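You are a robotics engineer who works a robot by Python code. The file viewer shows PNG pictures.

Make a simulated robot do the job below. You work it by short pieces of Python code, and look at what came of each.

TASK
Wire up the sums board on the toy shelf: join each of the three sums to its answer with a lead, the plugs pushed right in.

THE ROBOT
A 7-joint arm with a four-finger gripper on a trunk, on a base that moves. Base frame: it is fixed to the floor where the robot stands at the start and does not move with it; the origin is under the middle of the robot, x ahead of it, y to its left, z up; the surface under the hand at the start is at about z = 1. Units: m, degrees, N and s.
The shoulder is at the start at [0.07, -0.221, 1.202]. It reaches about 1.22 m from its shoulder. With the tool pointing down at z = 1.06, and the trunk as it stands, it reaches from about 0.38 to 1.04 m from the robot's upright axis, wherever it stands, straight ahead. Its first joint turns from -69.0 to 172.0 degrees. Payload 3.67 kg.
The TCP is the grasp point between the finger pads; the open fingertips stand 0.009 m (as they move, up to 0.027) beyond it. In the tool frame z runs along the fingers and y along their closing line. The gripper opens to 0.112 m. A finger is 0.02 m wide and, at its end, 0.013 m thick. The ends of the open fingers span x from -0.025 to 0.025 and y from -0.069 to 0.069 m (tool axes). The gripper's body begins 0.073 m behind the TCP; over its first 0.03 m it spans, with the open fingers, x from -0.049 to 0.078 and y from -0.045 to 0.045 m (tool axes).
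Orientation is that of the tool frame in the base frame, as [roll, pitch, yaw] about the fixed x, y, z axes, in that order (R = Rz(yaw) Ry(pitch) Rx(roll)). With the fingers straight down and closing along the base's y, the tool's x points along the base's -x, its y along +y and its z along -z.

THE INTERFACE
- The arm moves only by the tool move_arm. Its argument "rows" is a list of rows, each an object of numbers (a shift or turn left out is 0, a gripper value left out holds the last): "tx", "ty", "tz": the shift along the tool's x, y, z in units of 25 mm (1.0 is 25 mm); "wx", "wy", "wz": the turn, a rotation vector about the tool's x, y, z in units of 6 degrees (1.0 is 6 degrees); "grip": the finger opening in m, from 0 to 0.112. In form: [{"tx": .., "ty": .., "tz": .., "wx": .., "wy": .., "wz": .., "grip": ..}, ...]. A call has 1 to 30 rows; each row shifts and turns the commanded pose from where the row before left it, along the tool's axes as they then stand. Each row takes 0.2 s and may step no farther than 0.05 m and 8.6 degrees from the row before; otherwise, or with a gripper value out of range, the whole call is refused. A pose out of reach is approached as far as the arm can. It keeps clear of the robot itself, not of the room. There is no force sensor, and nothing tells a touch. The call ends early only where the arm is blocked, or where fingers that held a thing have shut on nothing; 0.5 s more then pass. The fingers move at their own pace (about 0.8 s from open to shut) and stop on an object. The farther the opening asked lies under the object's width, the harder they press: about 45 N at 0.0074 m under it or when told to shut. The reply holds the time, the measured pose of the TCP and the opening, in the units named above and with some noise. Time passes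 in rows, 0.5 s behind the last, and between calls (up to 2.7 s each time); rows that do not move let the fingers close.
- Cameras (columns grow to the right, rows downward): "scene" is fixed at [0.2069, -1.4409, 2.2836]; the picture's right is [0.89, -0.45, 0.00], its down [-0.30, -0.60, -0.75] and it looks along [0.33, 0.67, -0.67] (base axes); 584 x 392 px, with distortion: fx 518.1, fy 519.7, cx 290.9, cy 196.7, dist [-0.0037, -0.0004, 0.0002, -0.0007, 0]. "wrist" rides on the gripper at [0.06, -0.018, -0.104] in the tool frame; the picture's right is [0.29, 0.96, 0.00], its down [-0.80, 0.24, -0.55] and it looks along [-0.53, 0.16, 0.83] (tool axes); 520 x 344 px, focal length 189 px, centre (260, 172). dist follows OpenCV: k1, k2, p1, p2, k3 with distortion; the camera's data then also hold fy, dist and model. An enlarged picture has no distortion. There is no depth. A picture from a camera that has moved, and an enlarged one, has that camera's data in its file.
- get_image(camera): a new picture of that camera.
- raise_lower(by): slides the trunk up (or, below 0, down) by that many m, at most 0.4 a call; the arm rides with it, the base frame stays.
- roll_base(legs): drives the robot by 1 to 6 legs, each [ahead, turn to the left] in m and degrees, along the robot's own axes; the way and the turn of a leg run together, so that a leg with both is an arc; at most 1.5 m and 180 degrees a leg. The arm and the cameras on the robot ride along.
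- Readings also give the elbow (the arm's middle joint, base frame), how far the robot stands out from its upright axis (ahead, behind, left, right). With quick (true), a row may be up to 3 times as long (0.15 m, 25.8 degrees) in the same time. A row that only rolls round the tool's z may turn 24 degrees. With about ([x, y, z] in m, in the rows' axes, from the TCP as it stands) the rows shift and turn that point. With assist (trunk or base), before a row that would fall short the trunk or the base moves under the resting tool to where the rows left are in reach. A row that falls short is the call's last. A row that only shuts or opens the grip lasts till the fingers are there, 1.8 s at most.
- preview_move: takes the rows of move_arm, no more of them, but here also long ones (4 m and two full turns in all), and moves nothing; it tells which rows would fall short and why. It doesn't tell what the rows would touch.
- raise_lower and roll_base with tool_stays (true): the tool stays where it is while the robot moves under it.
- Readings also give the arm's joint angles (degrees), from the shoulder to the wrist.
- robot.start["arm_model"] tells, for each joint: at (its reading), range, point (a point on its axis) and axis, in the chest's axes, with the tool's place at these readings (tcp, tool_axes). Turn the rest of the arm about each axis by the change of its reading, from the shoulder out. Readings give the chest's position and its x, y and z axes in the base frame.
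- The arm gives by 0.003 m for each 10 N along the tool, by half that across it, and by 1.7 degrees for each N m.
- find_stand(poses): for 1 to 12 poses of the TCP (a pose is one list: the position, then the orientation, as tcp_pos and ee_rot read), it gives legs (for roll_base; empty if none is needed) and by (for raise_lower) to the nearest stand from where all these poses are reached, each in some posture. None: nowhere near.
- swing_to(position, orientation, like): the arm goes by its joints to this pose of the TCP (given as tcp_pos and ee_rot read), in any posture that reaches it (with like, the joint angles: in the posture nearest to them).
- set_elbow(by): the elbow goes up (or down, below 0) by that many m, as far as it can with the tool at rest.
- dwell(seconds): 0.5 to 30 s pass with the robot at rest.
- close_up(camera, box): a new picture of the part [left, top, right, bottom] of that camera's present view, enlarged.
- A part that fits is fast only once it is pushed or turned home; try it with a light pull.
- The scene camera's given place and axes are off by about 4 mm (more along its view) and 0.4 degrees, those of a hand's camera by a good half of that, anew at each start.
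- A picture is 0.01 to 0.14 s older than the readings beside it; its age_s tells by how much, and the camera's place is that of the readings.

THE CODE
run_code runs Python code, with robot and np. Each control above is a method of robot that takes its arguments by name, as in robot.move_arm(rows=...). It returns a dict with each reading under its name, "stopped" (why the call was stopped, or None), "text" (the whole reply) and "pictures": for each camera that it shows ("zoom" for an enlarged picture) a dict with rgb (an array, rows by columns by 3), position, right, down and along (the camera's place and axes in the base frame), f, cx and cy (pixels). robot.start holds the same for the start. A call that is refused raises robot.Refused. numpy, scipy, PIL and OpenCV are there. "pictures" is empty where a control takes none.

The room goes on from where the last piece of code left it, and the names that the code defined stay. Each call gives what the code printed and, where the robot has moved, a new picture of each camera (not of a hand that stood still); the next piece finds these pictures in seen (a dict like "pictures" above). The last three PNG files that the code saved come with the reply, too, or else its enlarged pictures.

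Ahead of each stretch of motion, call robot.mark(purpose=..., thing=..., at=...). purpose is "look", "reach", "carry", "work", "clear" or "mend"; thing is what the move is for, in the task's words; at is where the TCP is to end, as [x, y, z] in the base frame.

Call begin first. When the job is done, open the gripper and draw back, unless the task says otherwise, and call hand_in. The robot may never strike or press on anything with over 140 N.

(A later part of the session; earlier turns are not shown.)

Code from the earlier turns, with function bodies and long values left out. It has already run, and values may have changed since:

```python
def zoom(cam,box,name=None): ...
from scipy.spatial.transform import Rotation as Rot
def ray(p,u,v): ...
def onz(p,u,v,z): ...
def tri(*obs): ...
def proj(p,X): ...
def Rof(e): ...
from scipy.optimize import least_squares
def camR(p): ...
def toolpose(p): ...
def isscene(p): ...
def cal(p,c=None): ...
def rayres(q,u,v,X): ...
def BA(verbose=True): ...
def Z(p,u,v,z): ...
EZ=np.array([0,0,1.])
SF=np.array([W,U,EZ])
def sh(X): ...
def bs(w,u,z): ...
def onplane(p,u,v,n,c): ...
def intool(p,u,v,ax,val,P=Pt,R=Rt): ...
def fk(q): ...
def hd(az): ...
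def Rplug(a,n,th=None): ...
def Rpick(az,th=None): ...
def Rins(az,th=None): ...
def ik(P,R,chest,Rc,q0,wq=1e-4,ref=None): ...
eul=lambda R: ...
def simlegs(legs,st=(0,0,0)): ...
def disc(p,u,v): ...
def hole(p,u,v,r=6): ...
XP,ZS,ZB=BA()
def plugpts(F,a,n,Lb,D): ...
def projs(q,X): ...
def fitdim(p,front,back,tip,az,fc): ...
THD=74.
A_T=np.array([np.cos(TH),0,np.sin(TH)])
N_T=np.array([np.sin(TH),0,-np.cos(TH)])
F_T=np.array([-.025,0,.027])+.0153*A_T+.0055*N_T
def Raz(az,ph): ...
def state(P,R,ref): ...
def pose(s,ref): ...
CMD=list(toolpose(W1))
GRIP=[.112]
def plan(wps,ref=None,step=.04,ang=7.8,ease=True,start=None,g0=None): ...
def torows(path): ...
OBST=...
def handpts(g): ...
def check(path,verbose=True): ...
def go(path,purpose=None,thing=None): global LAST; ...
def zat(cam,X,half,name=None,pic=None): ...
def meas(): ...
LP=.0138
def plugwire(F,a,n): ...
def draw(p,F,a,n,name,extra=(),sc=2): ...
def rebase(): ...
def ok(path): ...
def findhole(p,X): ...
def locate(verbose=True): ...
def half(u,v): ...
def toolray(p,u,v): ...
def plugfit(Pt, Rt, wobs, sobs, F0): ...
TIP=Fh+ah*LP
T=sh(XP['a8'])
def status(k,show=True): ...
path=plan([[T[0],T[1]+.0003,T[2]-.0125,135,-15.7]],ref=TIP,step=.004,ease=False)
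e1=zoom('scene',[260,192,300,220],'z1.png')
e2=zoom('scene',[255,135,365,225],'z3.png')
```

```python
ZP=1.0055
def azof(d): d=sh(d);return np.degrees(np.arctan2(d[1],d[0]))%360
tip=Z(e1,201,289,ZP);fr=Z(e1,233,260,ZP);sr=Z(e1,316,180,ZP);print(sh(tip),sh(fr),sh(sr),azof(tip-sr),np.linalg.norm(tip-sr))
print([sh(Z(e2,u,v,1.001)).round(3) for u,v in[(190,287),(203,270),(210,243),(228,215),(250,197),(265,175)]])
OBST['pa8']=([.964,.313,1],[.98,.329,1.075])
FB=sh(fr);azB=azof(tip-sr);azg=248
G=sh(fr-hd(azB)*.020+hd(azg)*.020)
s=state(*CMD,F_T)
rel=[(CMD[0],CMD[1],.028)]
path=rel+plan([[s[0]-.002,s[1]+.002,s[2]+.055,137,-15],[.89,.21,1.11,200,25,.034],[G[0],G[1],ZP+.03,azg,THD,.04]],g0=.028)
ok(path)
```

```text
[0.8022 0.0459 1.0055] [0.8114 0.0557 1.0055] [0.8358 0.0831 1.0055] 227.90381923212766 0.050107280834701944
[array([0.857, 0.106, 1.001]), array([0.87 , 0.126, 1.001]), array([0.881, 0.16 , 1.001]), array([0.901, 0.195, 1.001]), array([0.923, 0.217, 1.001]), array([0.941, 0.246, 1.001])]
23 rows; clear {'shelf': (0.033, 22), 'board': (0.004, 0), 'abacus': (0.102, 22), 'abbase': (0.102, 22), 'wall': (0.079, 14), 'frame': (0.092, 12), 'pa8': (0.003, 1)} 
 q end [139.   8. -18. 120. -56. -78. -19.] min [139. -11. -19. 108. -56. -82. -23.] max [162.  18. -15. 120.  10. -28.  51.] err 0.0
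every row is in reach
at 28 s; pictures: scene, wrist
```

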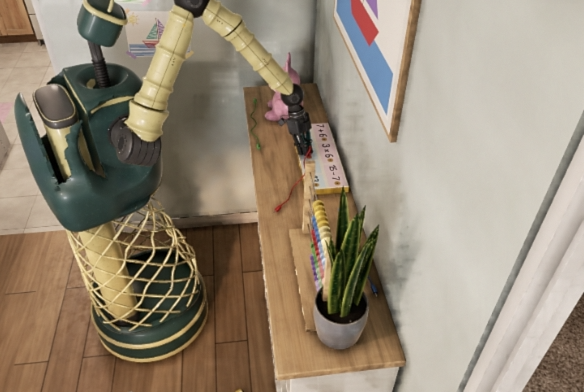

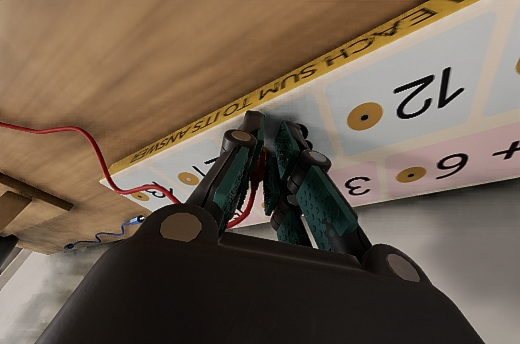

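```python
def release(thing,up=.06,g=.028):
    s=state(*CMD,F_T)
    path=[(CMD[0],CMD[1],g)]+plan([[s[0],s[1],s[2]+up,s[3],s[4]]],g0=g,step=.03)
    return go(path,'clear',thing)
release('red lead plug in answer 8')
path=plan([[.885,.21,1.11,208,15,.034],[G[0],G[1],ZP+.03,azg,THD,.04]])
if ok(path):
    r=go(path,'reach','red lead other plug');Pm,Rm=meas()
    a1=zat('wrist',bs(*FB)-hd(azB)*.012,48);draw(a1,bs(*FB),hd(azB),EZ,'z1.png')
    e2=zoom('scene',[255,125,365,225],'z3.png')
    check(plan([[G[0],G[1],ZP,azg,THD,.034]]))
```

```text
t 29.5 gap 0.0278 meas-cmd mm [ 2.9 -0.7 -1.1] deg [-0.08 -0.35 -0.12] q [154.5, -11.5, -19.9, 116.0, 9.0, -34.0, 50.3] pics []
22 rows; clear {'shelf': (0.033, 21), 'board': (0.034, 21), 'abacus': (0.102, 21), 'abbase': (0.102, 21), 'pa8': (0.03, 0)} 
 q end [138.   6. -19. 120. -55. -76. -21.] min [138. -10. -19. 114. -55. -76. -25.] max [167.  19. -15. 120.   8. -32.  48.] err 0.0
every row is in reach
t 34.3 gap 0.0393 meas-cmd mm [ 1.9 -1.   0.5] deg [-0.31  0.04 -0.08] q [137.8, 6.1, -18.9, 119.9, -55.0, -76.8, -20.4] pics []
meas-cmd mm [-0.2 -1.2  0.8] deg [-0.2  -0.03 -0.14] state [  0.8171   0.0507   1.0364 247.8554  74.1768]
3 rows; clear {'shelf': (0.003, 2), 'board': (0.01, 2), 'abacus': (0.102, 0), 'abbase': (0.096, 2), 'pa8': (0.022, 2)} 
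 q end [135.   7. -18. 119. -55. -75. -18.] min [135.   6. -19. 119. -55. -76. -20.] max [137.   7. -18. 120. -55. -75. -18.] err 0.0
at 34 s; pictures: scene, wrist, z1.png, z3.png
```

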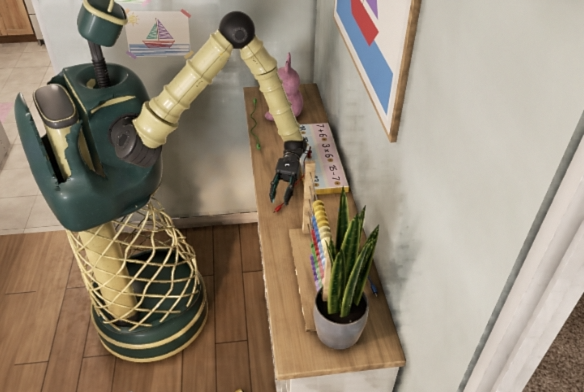

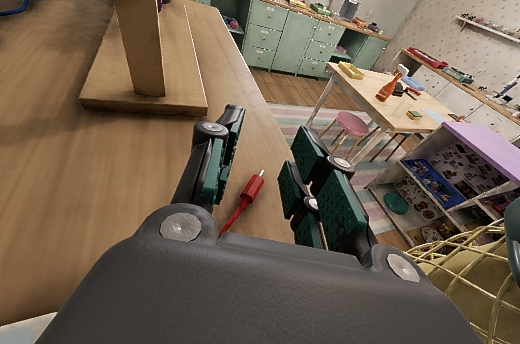

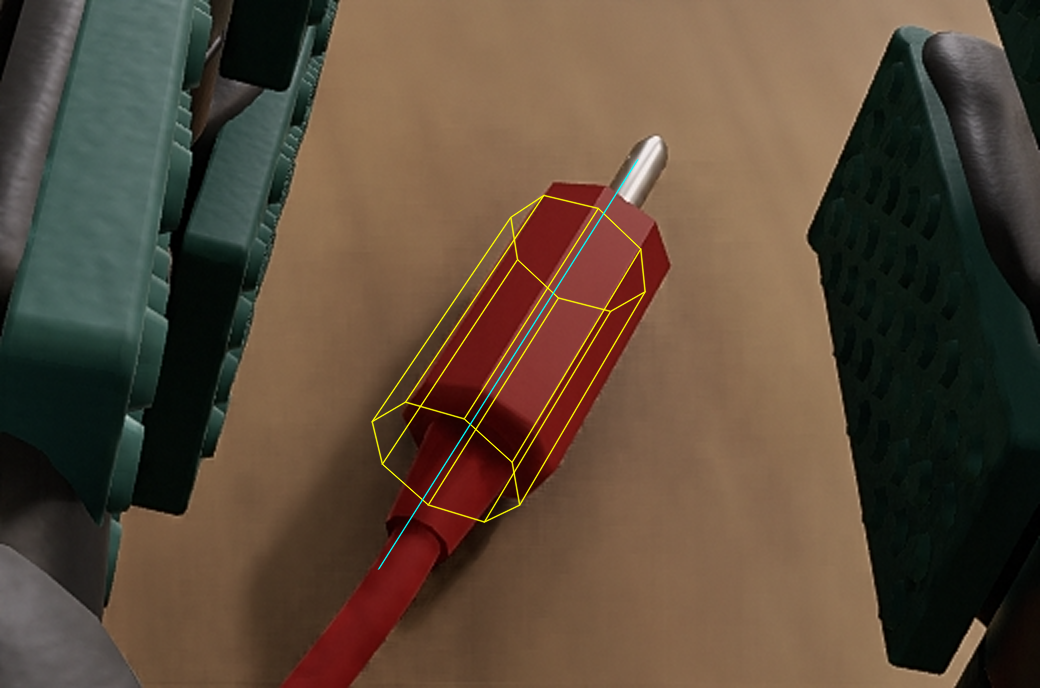

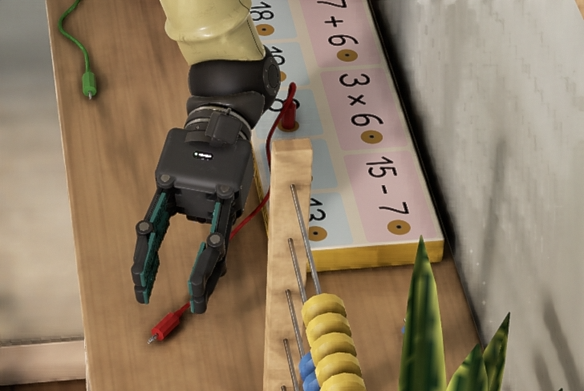

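```python
e1=zat('scene',bs(*FB)+EZ*.02,20)
draw(e1,bs(*FB),hd(azB),EZ,'z1.png',extra=[Pm+Rm@[x,y,.0263] for x in(-.025,.025) for y in(-.02,.02)])
e3=zat('scene',XP['a8']+EZ*.02,16);draw(e3,XP['a8'],-EZ,hd(135),'z2.png')
```

```text
at 34 s; pictures: z1.png, z2.png
```

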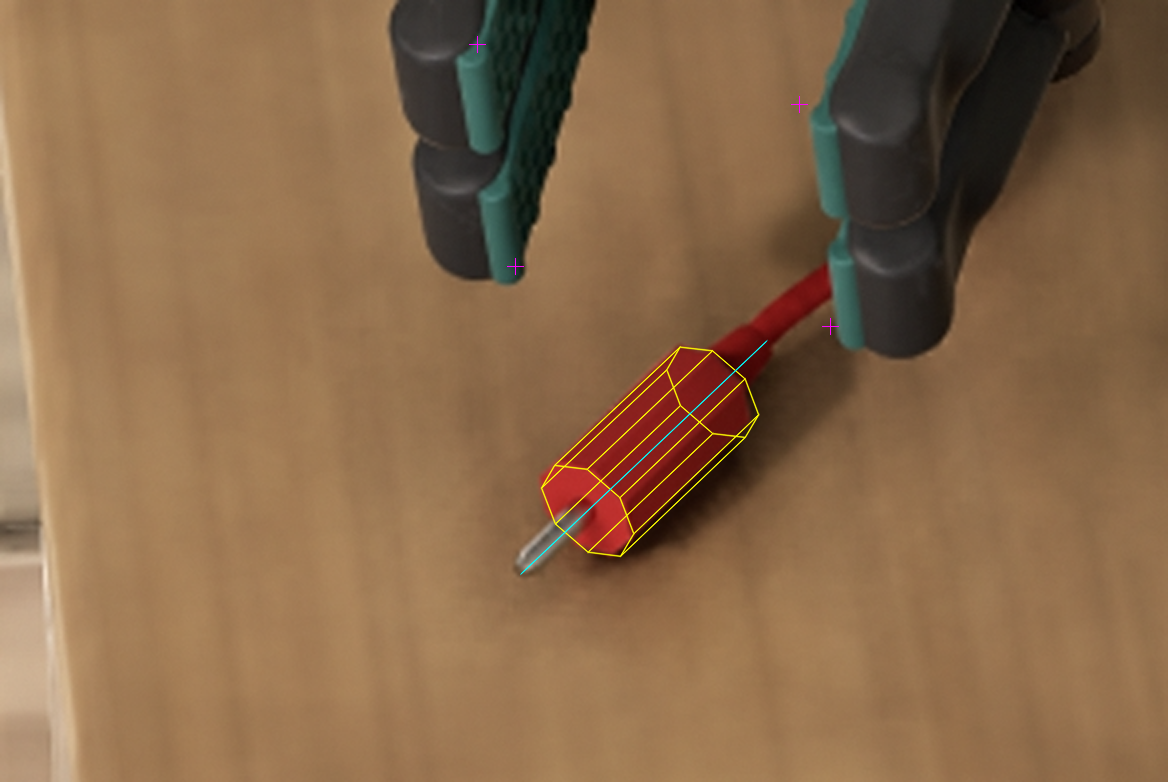

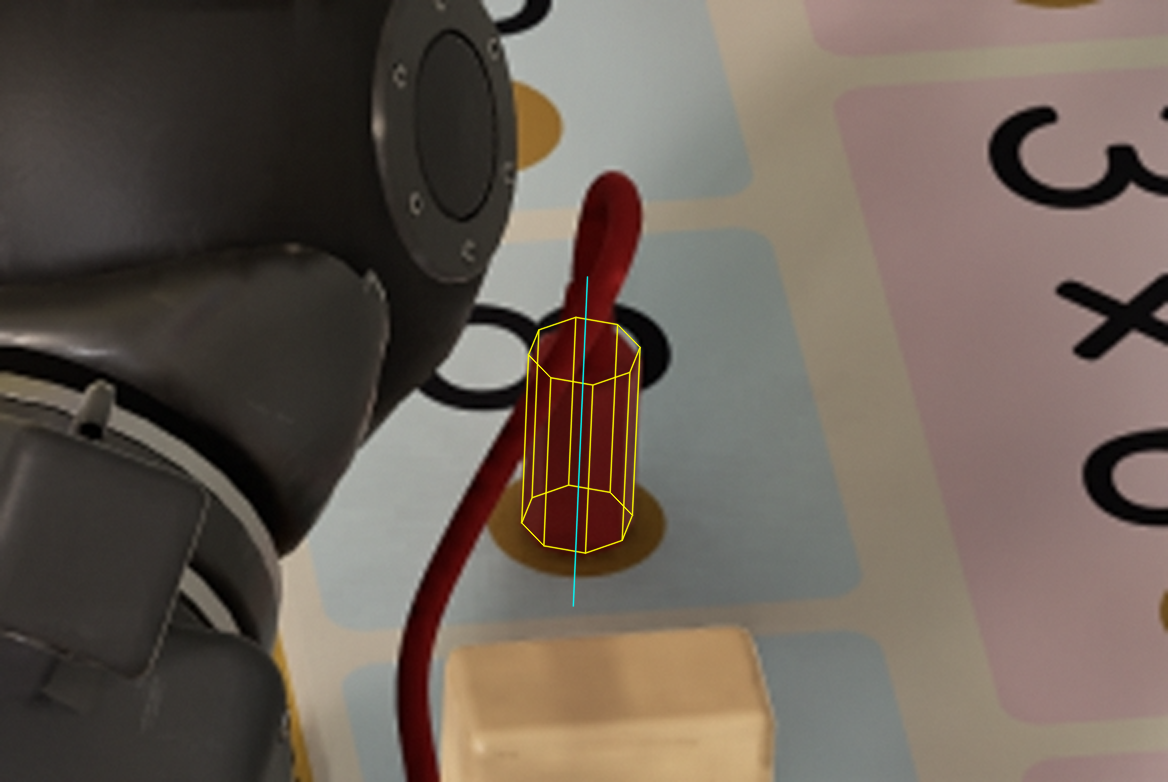

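```python
LS=.0372
def loosefit(wp,wobs,sp,sobs,tobs,F0,az0,verts=()):
    Pm,Rm=toolpose(wp)
    def unpack(x):
        a=hd(az0+x[6])*np.cos(np.radians(x[7]))+EZ*np.sin(np.radians(x[7]));n=EZ-a*a[2];n/=np.linalg.norm(n)
        return Pm+x[:3],F0+x[3:6],a,Rot.from_rotvec(a*np.radians(x[8])).apply(n)
    def f(x):
        P,F,a,n=unpack(x);r=[x[:3]/.0015,[(F[2]-.013*a[2]-ZP)/.0012,x[7]/3,x[8]/30]]
        for (u,v),l in wobs:
            o,d=ray(cal(wp),*half(u,v));e=F+a*l-o-x[:3];r.append((e-d*(e@d))/.0003)
        for (u,v) in verts:
            o,d=ray(cal(wp),*half(u,v));E=plugwire(F,a,n)[0]-o-x[:3];E=E-np.outer(E@d,d);r.append(E[np.argmin((E**2).sum(1))]/.0002)
        for (u,v),l in sobs:
            o,d=ray(cal(sp),*half(u,v));e=F+a*l-o;r.append((e-d*(e@d))/.0005)
        for (u,v),t in tobs:
            o,d=ray(cal(sp),*half(u,v));e=P+Rm@t-o;r.append((e-d*(e@d))/.001)
        return np.concatenate(r)
    x0=np.zeros(9);vv=verts;verts=();x0=least_squares(f,x0,x_scale=[.001]*6+[1]*3).x;verts=vv
    s=min((least_squares(f,np.r_[x0[:8],ro],x_scale=[.001]*6+[1]*3) for ro in(-15,0,15)),key=lambda s:s.cost);P,F,a,n=unpack(s.x)
    C=np.linalg.pinv(s.jac.T@s.jac);D=np.c_[-SF,SF,np.zeros((3,3))]
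    print('true-read',(sh(s.x[:3])*1000).round(1),'true-cmd',(sh(P-CMD[0])*1000).round(1),'F',sh(F),'az',round(az0+s.x[6],1),'pitch,roll',s.x[7:].round(1),'rel sd',(np.sqrt(np.diag(D@C@D.T))*1000).round(1),'res',np.linalg.norm(s.fun[6:].reshape(-1,3),axis=1).round(1))
    return P,Rm,F,a,n
Pt,Rt,F,a,n=loosefit(a1,[((656,137),LP),((417,537),-LS)],e1,[((518,571),LP),((586,510),0),((762,342),-LS)],
   [((486,52),[.025,.02,.0263]),((524,279),[-.025,.02,.0263]),((811,117),[.025,-.02,.0263]),((838,342),[-.025,-.02,.0263])],bs(*FB),azB,verts=[(553,182),(607,186),(656,223),(670,265)])
```

```text
true-read [ 1.3 -0.3 -1.4] true-cmd [ 1.1 -1.6 -0.5] F [0.8111 0.055  1.0061] az 228.6 pitch,roll [-0.5 -9.9] rel sd [0.2 0.3 0.4] res [1.8 2.8 1.1 0.9 1.2 0.3 1.1 0.3 1.  0.3 0.5 0.5 0.9]
at 34 s; pictures: none, as the robot has not moved
```

```python
CMD[0],CMD[1]=Pt,Rt;ZP=1.006
G=sh(F-a*.020+hd(azg)*.019)
path=plan([[G[0],G[1],G[2],azg,THD,.032]],step=.015)
r=go(path,'reach','red lead other plug');Pm,Rm=meas()
a1=zat('wrist',F-a*.012,48);draw(a1,F,a,n,'z1.png')
e1=zat('scene',F+EZ*.02,20)
draw(e1,F,a,n,'z2.png',extra=[CMD[0]+CMD[1]@[x,y,.0267] for x in(-.025,.025) for y in(-.016,.016)])
```

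```text
t 35.3 gap 0.0336 meas-cmd mm [ 1.3  1.1 -0.7] deg [-0.39  0.1  -0.28] q [134.5, 6.4, -18.4, 119.2, -54.7, -75.2, -18.4] pics []
meas-cmd mm [ 1.  -0.1  0.5] deg [-0.4  -0.06 -0.11] state [  0.8182   0.0521   1.0069 247.8911  74.3485]
at 35 s; pictures: scene, wrist, z1.png, z2.png
```

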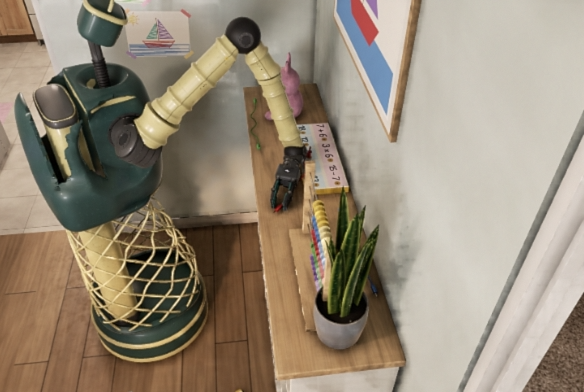

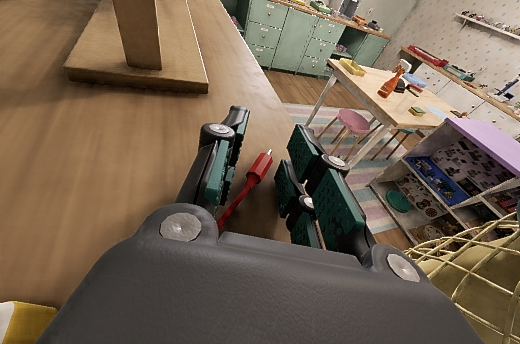

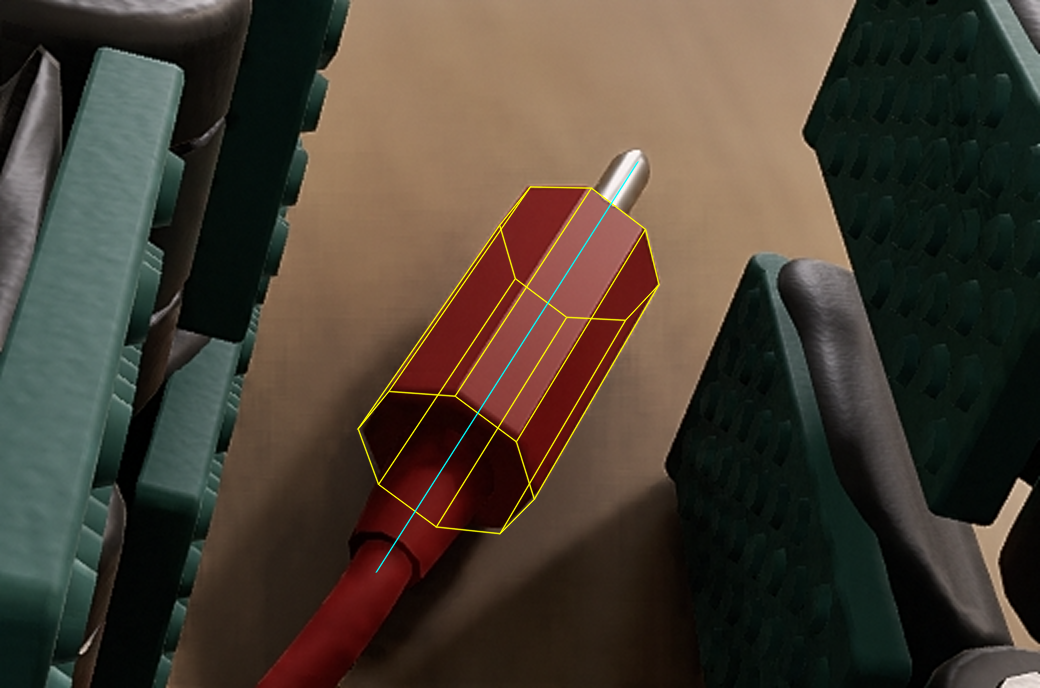

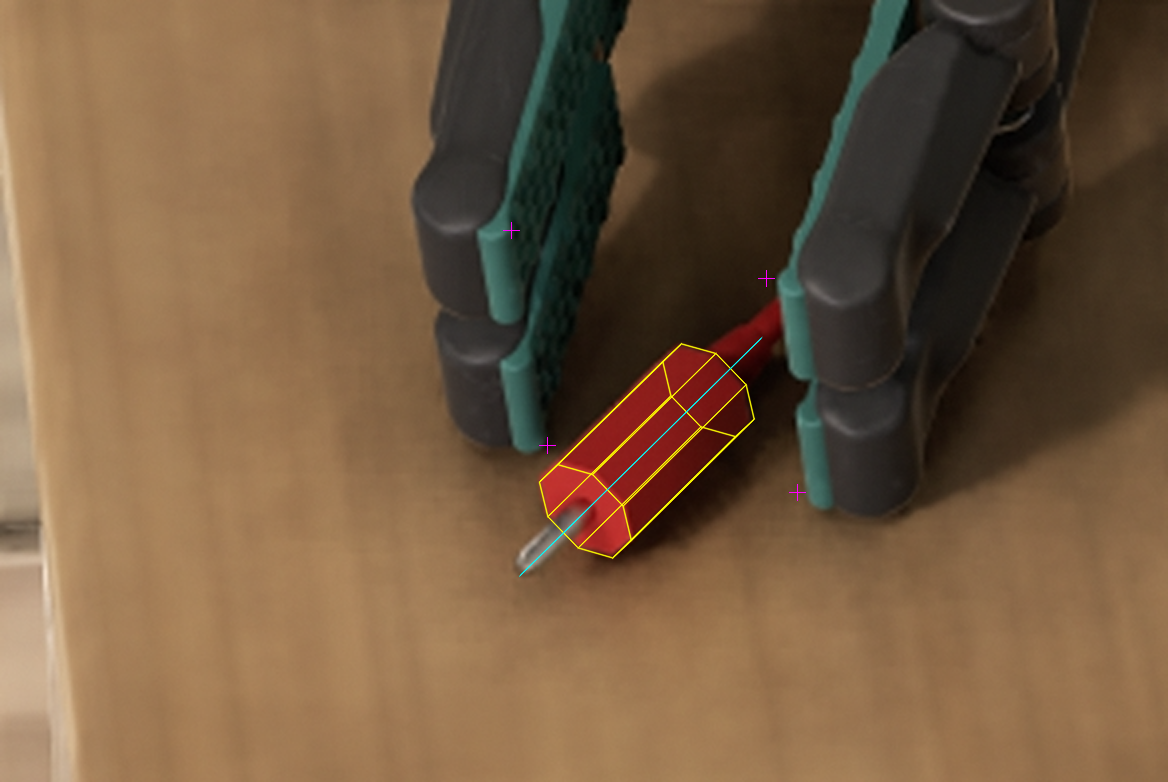

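```python
def shut(thing):
    r=go([(CMD[0],CMD[1],0.)],'reach',thing);Pm,Rm=meas()
    pw=zat('wrist',Pm+Rm@(F_T-A_T*.012),43);draw(pw,Pm+Rm@F_T,Rm@A_T,Rm@N_T,'z1.png')
    ps=zat('scene',Pm+Rm@F_T+EZ*.01,16);draw(ps,Pm+Rm@F_T,Rm@A_T,Rm@N_T,'z2.png',extra=[Pm+Rm@[x,y,.027] for x in(-.025,.025) for y in(-.007,.007)])
    return pw,ps
pw0,ps0=shut('red lead other plug')
```

```text
t 36.0 gap 0.014 meas-cmd mm [ 0.8  0.  -1.3] deg [-0.28  0.11  0.33] q [134.5, 6.2, -18.4, 119.5, -55.0, -75.0, -18.3] pics []
meas-cmd mm [ 0.2  0.1 -0.6] deg [-0.33  0.14  0.37] state [  0.8175   0.0523   1.0058 248.3701  74.3592]
at 36 s; pictures: scene, wrist, z1.png, z2.png
```

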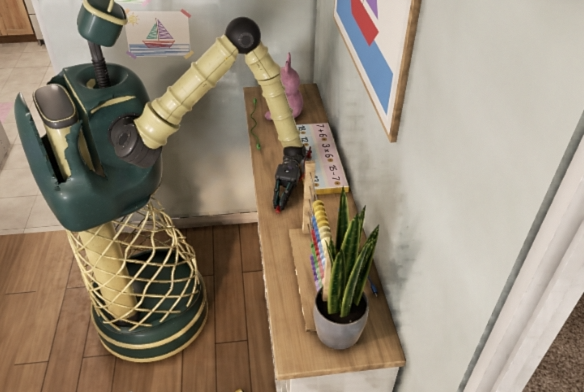

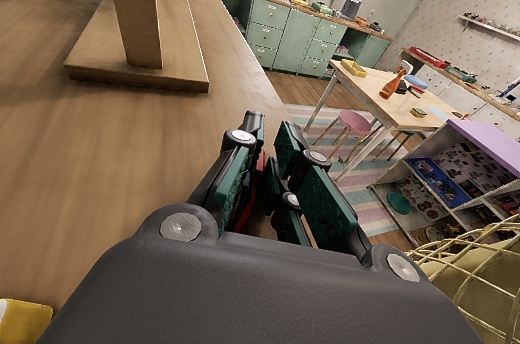

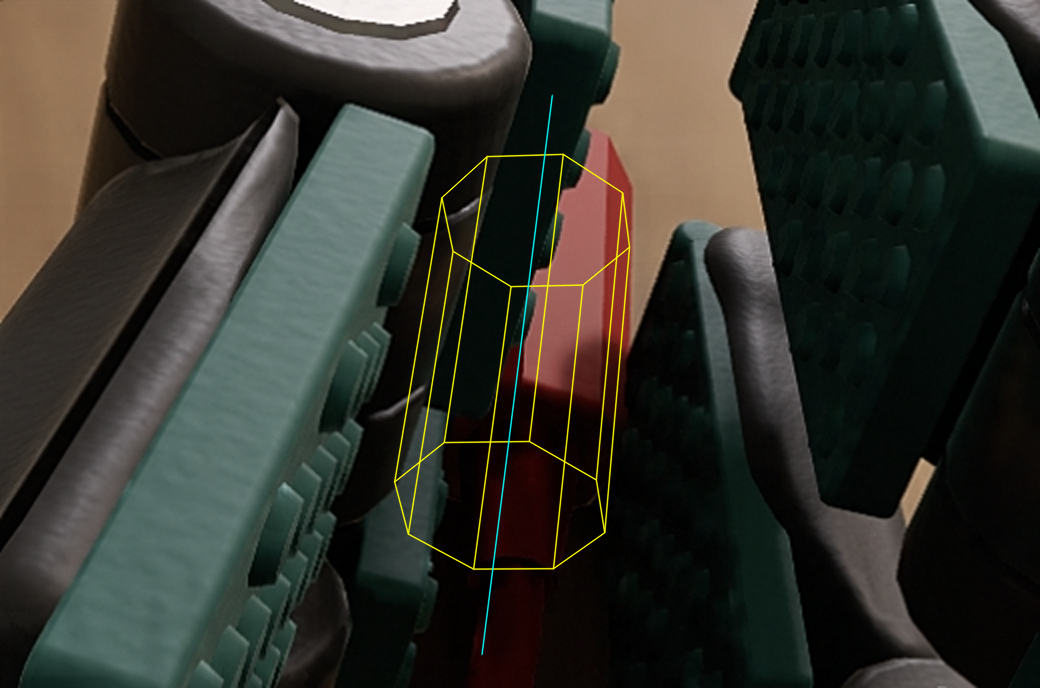

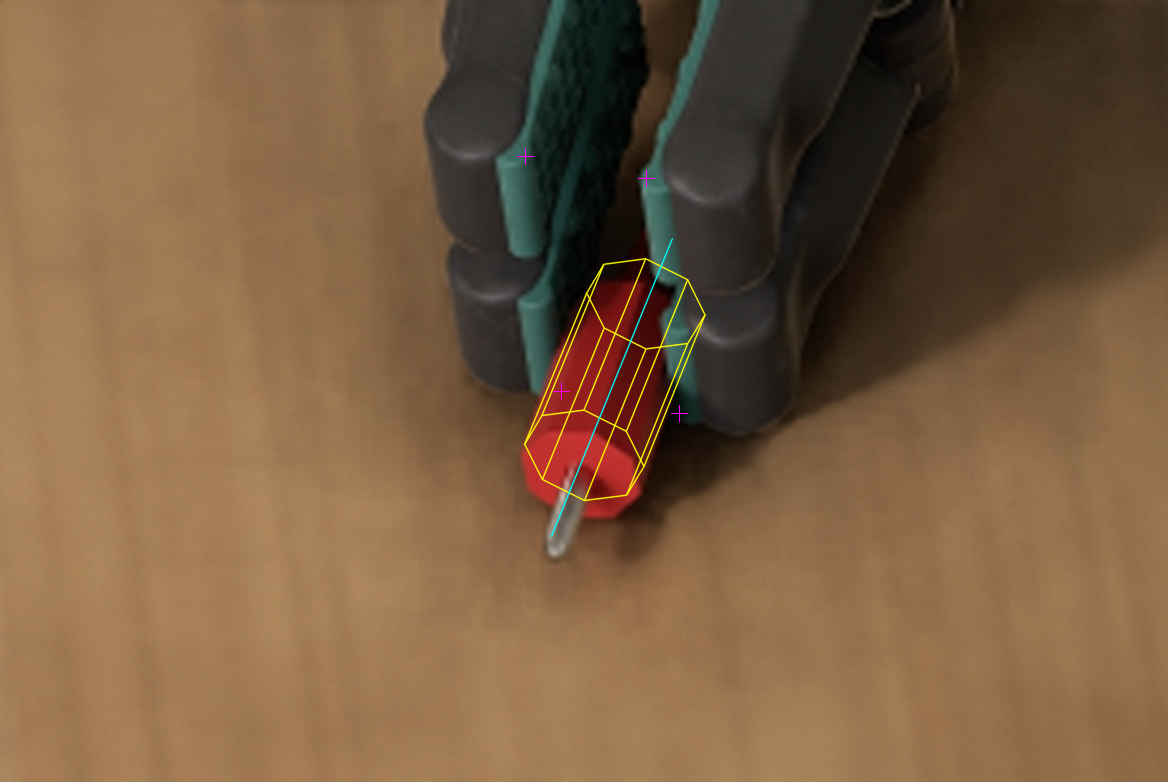

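```python
FH=F_T+A_T*.004+N_T*.0006;T=sh(XP['s157'])
path=plan([[.822,.052,1.045,247,70],[.905,.115,1.12,228,25],[1.005,.165,1.115,203,-9],[T[0],T[1],T[2]+LP+.009,195,-16]],ref=FH,step=.03)
if ok(path):
    r=go(path,'carry','red lead plug to sum 15-7')
    Fh,ah,nh=FH,A_T,N_T;TIP=Fh+ah*LP
    Pt,Rt,pw,ps=status('s157')
    e2=zoom('scene',[270,125,380,215],'z3.png')
```

```text
19 rows; clear {'shelf': (0.013, 0), 'board': (0.019, 0), 'abacus': (0.114, 2), 'abbase': (0.105, 0), 'wall': (0.05, 18), 'frame': (0.087, 10), 'pa8': (0.026, 0)} 
 q end [158.  19. -28. 110.   2. -26. -26.] min [136.   2. -28. 108. -55. -76. -44.] max [164.  19. -19. 120.   2. -26. -19.] err 0.0
every row is in reach
t 40.3 gap 0.014 meas-cmd mm [ 1.5  2.2 -0.4] deg [-0.32 -0.29 -0.08] q [162.3, 27.8, -21.7, 110.6, -24.8, -28.2, -2.8] pics []
seen ['a13', 'a21', 'a12', 's36', 's76'] true-read mm [-0.5 -1.3  1. ] [ 0.06 -0.01  0.04] res [0.06 0.18 0.03 0.06 0.15] read-cmd [ 0.1  1.7 -0.3] true-cmd [-0.4  0.4  0.6]
tip - socket mm [-0.3  0.2  9.7] axis [ 0.002 -0.003 -1.   ] cmd tip [-0.  0.  9.]
at 40 s; pictures: scene, wrist, z1.png, z2.png, z3.png
```

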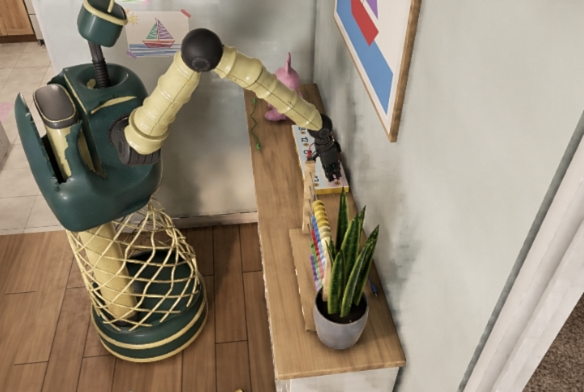

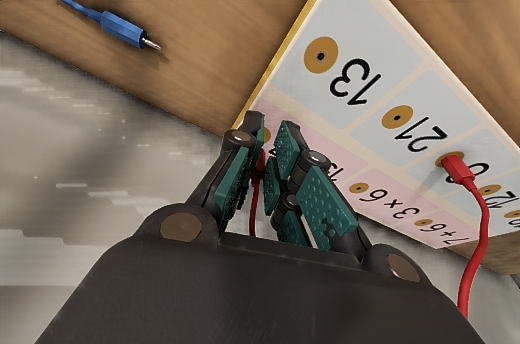

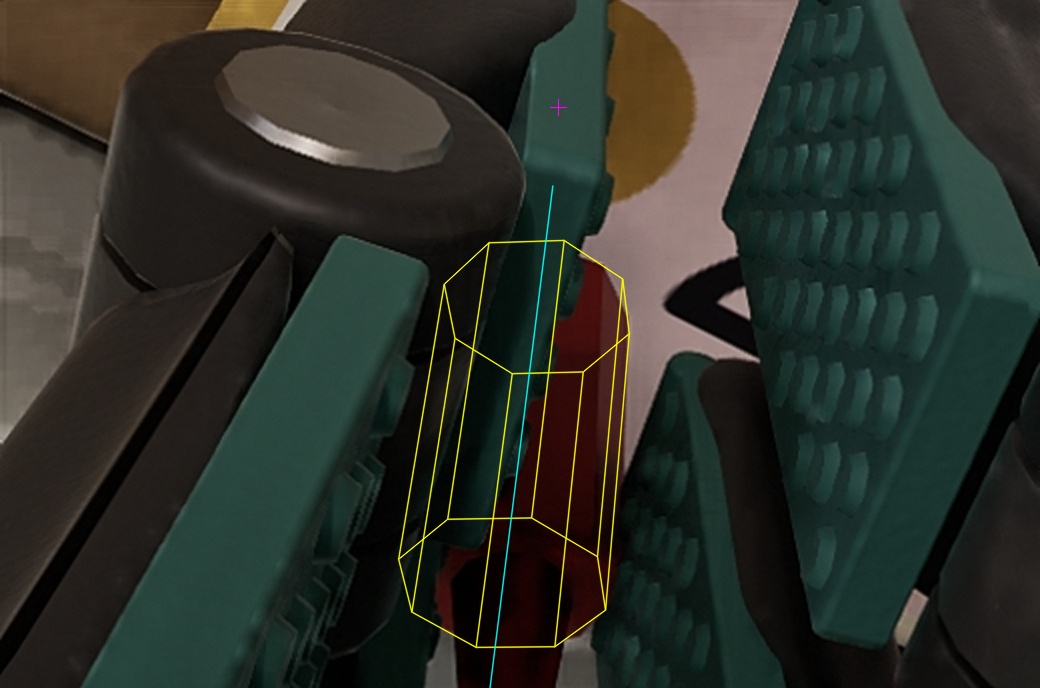

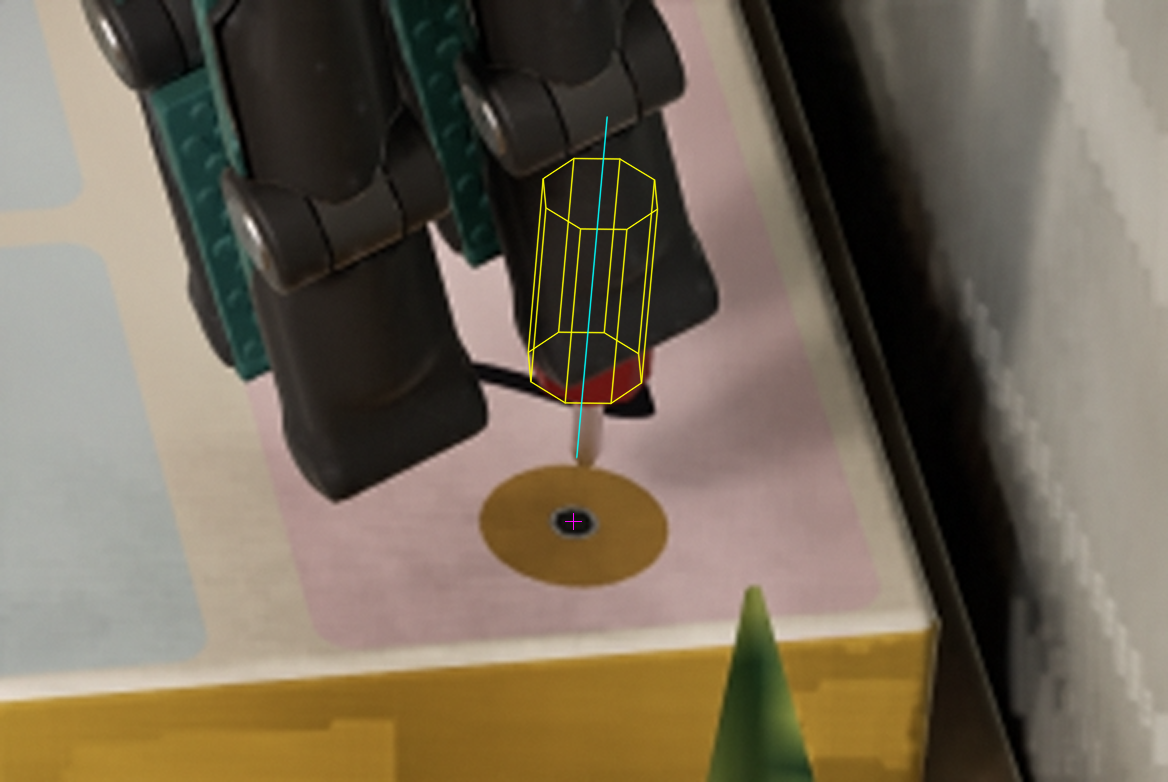

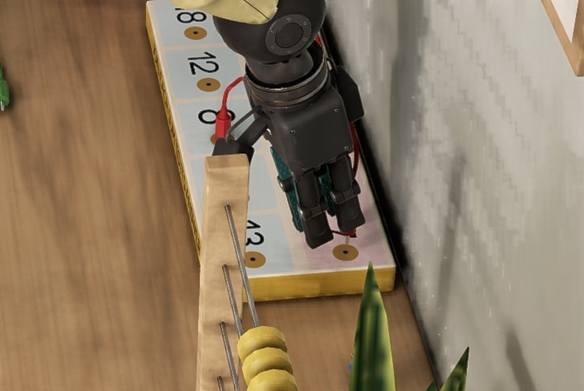

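```python
def inhandpic(name='z1.png'):
    Pm,Rm=toolpose(robot.get_image(camera='wrist')['pictures']['wrist'])
    pw=zat('wrist',Pm+Rm@(Fh-ah*.019),43);q=dict(pw);q['rgb']=(255*(pw['rgb']/255.)**.55).astype(np.uint8)
    draw(q,Pm+Rm@Fh,Rm@ah,Rm@nh,name,extra=[Pm+Rm@(Fh-ah*LS)]);return pw
pw=inhandpic()
e2=zoom('scene',[270,110,380,200],'z3.png')
```

```text
at 40 s; pictures: z1.png, z3.png
```

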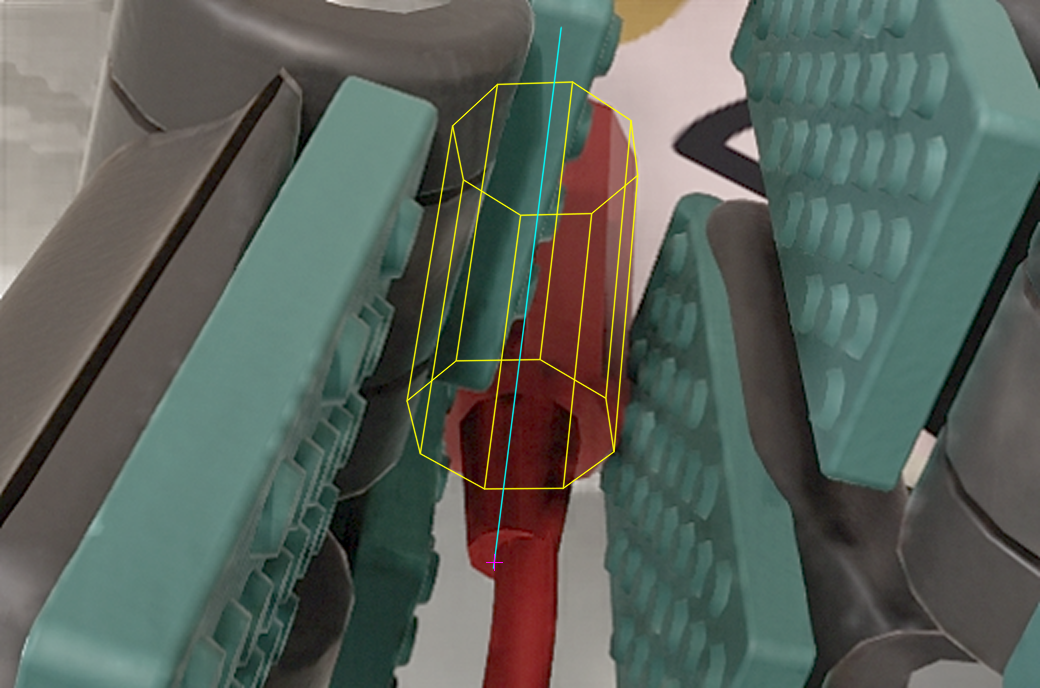

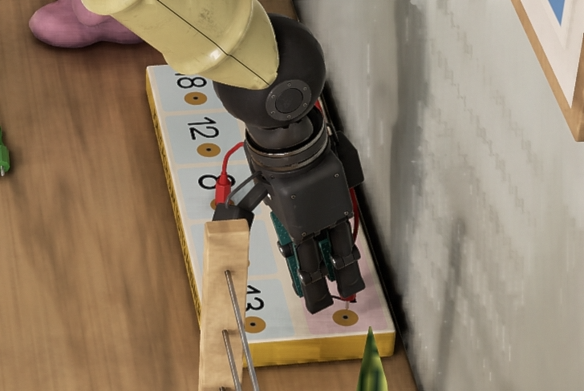

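```python
def plugfit(Pt,Rt,wp,wobs,verts,sp,sobs):
    def ax(x):
        D=Rot.from_rotvec(np.array([0,1,0])*x[3]+N_T*x[4]);a=D.apply(A_T);n=Rot.from_rotvec(a*x[5]).apply(D.apply(N_T));return F_T+A_T*x[0]+N_T*x[1]+np.array([0,x[2],0]),a,n
    def f(x):
        F,a,n=ax(x);r=[[(x[0]-.002)/.003,x[1]/.002,((F-a*.021)[1]-.0004)/.0004,x[3]/.04,x[4]/.025,x[5]/.5]]
        for (u,v),l in wobs:
            o,d=toolray(wp,*half(u,v));e=F+a*l-o;r.append((e-d*(e@d))/.0003)
        for (u,v) in vs:
            o,d=toolray(wp,*half(u,v));E=plugwire(F,a,n)[0]-o;E=E-np.outer(E@d,d);r.append(E[np.argmin((E**2).sum(1))]/.0002)
        for (u,v),l in sobs:
            o,d=ray(cal(sp),*half(u,v));e=Pt+Rt@(F+a*l)-o;r.append((e-d*(e@d))/.0005)
        return np.concatenate(r)
    xs=[.001]*3+[.01]*3
    vs=();x0=least_squares(f,np.zeros(6),x_scale=xs).x;vs=verts
    s=min((least_squares(f,np.r_[x0[:5],ro],x_scale=xs) for ro in(-.3,0,.3)),key=lambda s:s.cost)
    print('plug in hand: d(a,n,y) mm',(s.x[:3]*1000).round(1),'pitch,yaw,roll',np.degrees(s.x[3:]).round(1),'res',np.linalg.norm(s.fun[6:].reshape(-1,3),axis=1).round(1))
    return ax(s.x)
Fh,ah,nh=plugfit(Pt,Rt,pw,[((513,563),-LS),((520,438),-.0268)],[(610,108),(635,165)],ps,[((584,464),LP)]);TIP=Fh+ah*LP
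print((sh(Pt+Rt@TIP-XP['s157'])*1000).round(1),sh(Rt@ah))
print(sh(XP['s157']),sh(2*XP['s36']-XP['s76']))
```

```text
plug in hand: d(a,n,y) mm [ 4.  -0.  -0.4] pitch,yaw,roll [ -1.1   2.2 -12.3] res [0.6 0.3 0.8 1.  1.1]
[ 0.8 -0.4  9.7] [ 0.0302 -0.0339 -0.999 ]
[1.0524 0.1528 1.0296] [1.0525 0.1526 1.0296]
at 40 s; pictures: none, as the robot has not moved
```

```python
def tippath(k,zs,Rn=None,off=(0,0)):
    P,R=CMD;Rn=R if Rn is None else Rn
    return [(XP[k]+bs(off[0],off[1],z)-Rn@TIP,Rn,GRIP[0]) for z in zs]
def upright(Rt,frac=.75):
    v=np.cross(Rt@ah,-EZ);return Rot.from_rotvec(v*frac).as_matrix()@Rt
CMD[0],CMD[1]=Pt,Rt
r=go(tippath('s157',[.005,.002,-.001,-.005],upright(Rt)),'work','red lead plug into sum 15-7')
Pt,Rt,pw,ps=status('s157')
```

```text
t 41.3 gap 0.014 meas-cmd mm [ 1.3 -0.6 -0.4] deg [ 0.24 -0.27 -0.13] q [161.8, 30.1, -21.4, 110.1, -24.4, -28.7, -3.7] pics []
seen ['a13', 'a21', 'a12', 's36', 's76'] true-read mm [-0.5 -0.9  2.3] [ 0.04 -0.01  0.08] res [0.03 0.09 0.09 0.12 0.09] read-cmd [ 0.   0.1 -1.2] true-cmd [-0.5 -0.8  1. ]
tip - socket mm [-0.3 -0.5 -3.8] axis [ 0.011 -0.003 -1.   ] cmd tip [ 0.  0. -5.]
at 41 s; pictures: scene, wrist, z1.png, z3.png, z2.png
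```

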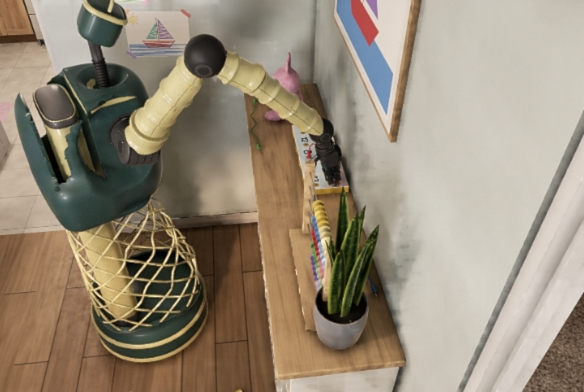

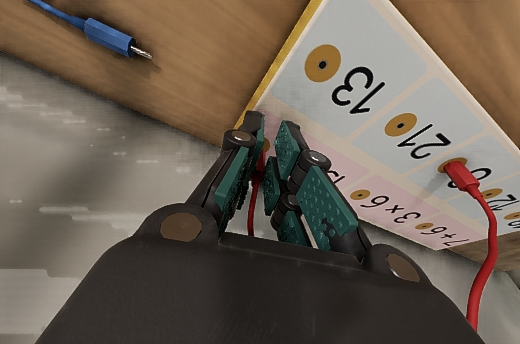

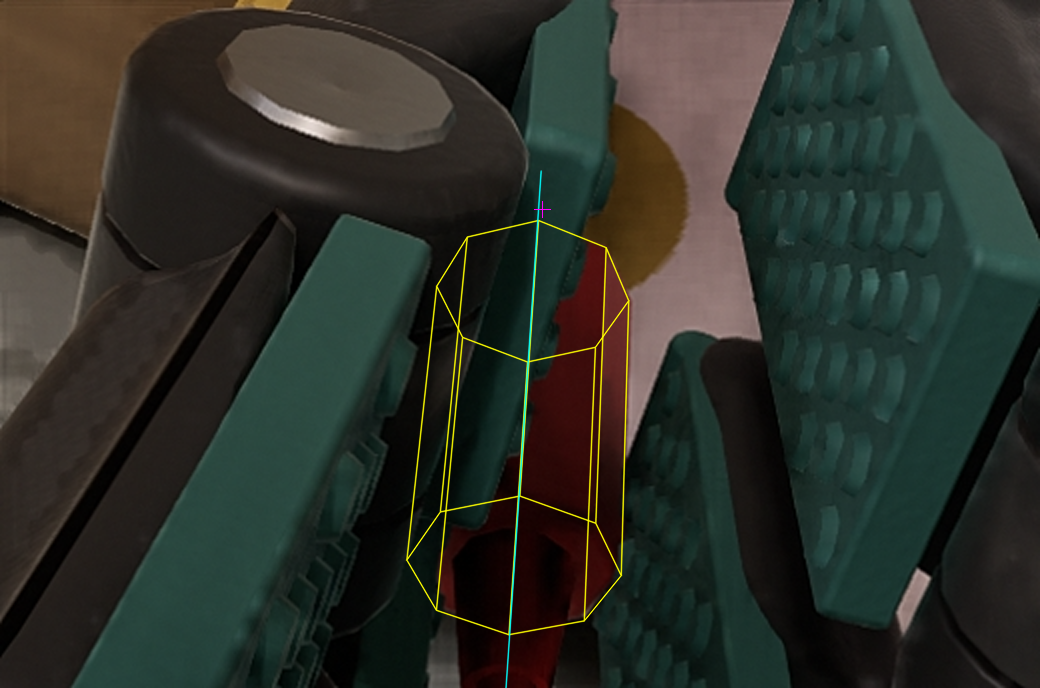

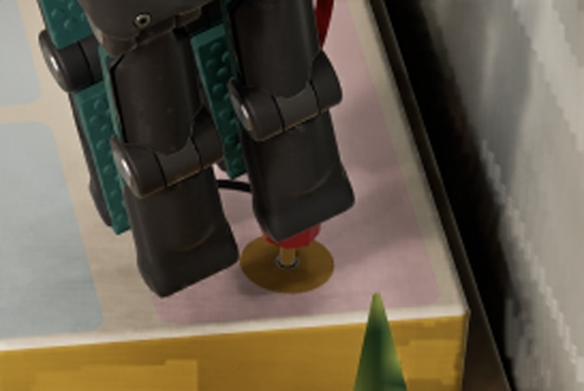

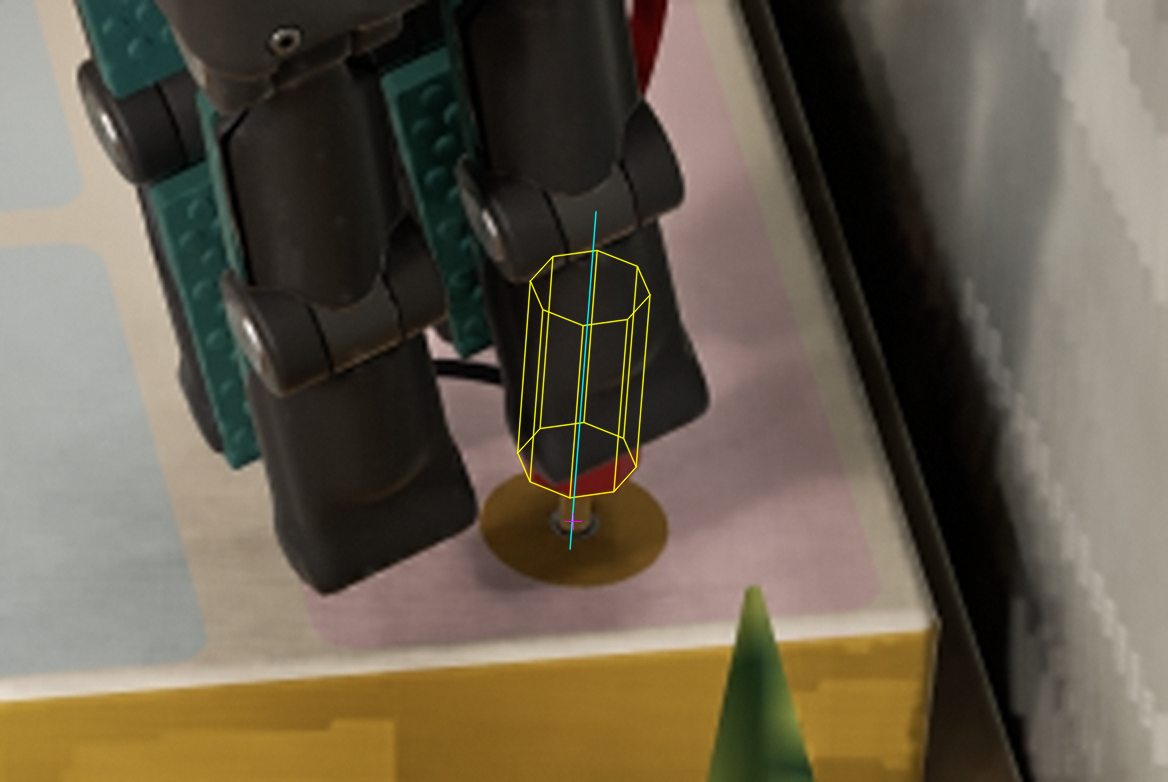

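```python
r=go(tippath('s157',[-.009,-.013,-.0165,-.0195,-.0215],off=(.0003,.0002)),'work','red lead plug into sum 15-7')
Pt,Rt,pw,ps=status('s157')
```

```text
t 42.4 gap 0.014 meas-cmd mm [ 1.4 -1.1  6.3] deg [ 0.18 -0.8   0.02] q [160.7, 30.1, -21.4, 110.3, -24.6, -27.0, -3.5] pics []
seen ['a13', 'a21', 'a12', 's36', 's76'] true-read mm [-1.9 -0.1  1.7] [0.09 0.02 0.08] res [0.06 0.15 0.18 0.15 0.15] read-cmd [ 1.  -1.1  5.9] true-cmd [-0.9 -1.1  7.6]
tip - socket mm [  0.   -0.9 -13.6] axis [ 0.02  -0.008 -1.   ] cmd tip [  0.3   0.2 -21.5]
at 42 s; pictures: scene, wrist, z1.png, z3.png, z2.png
```

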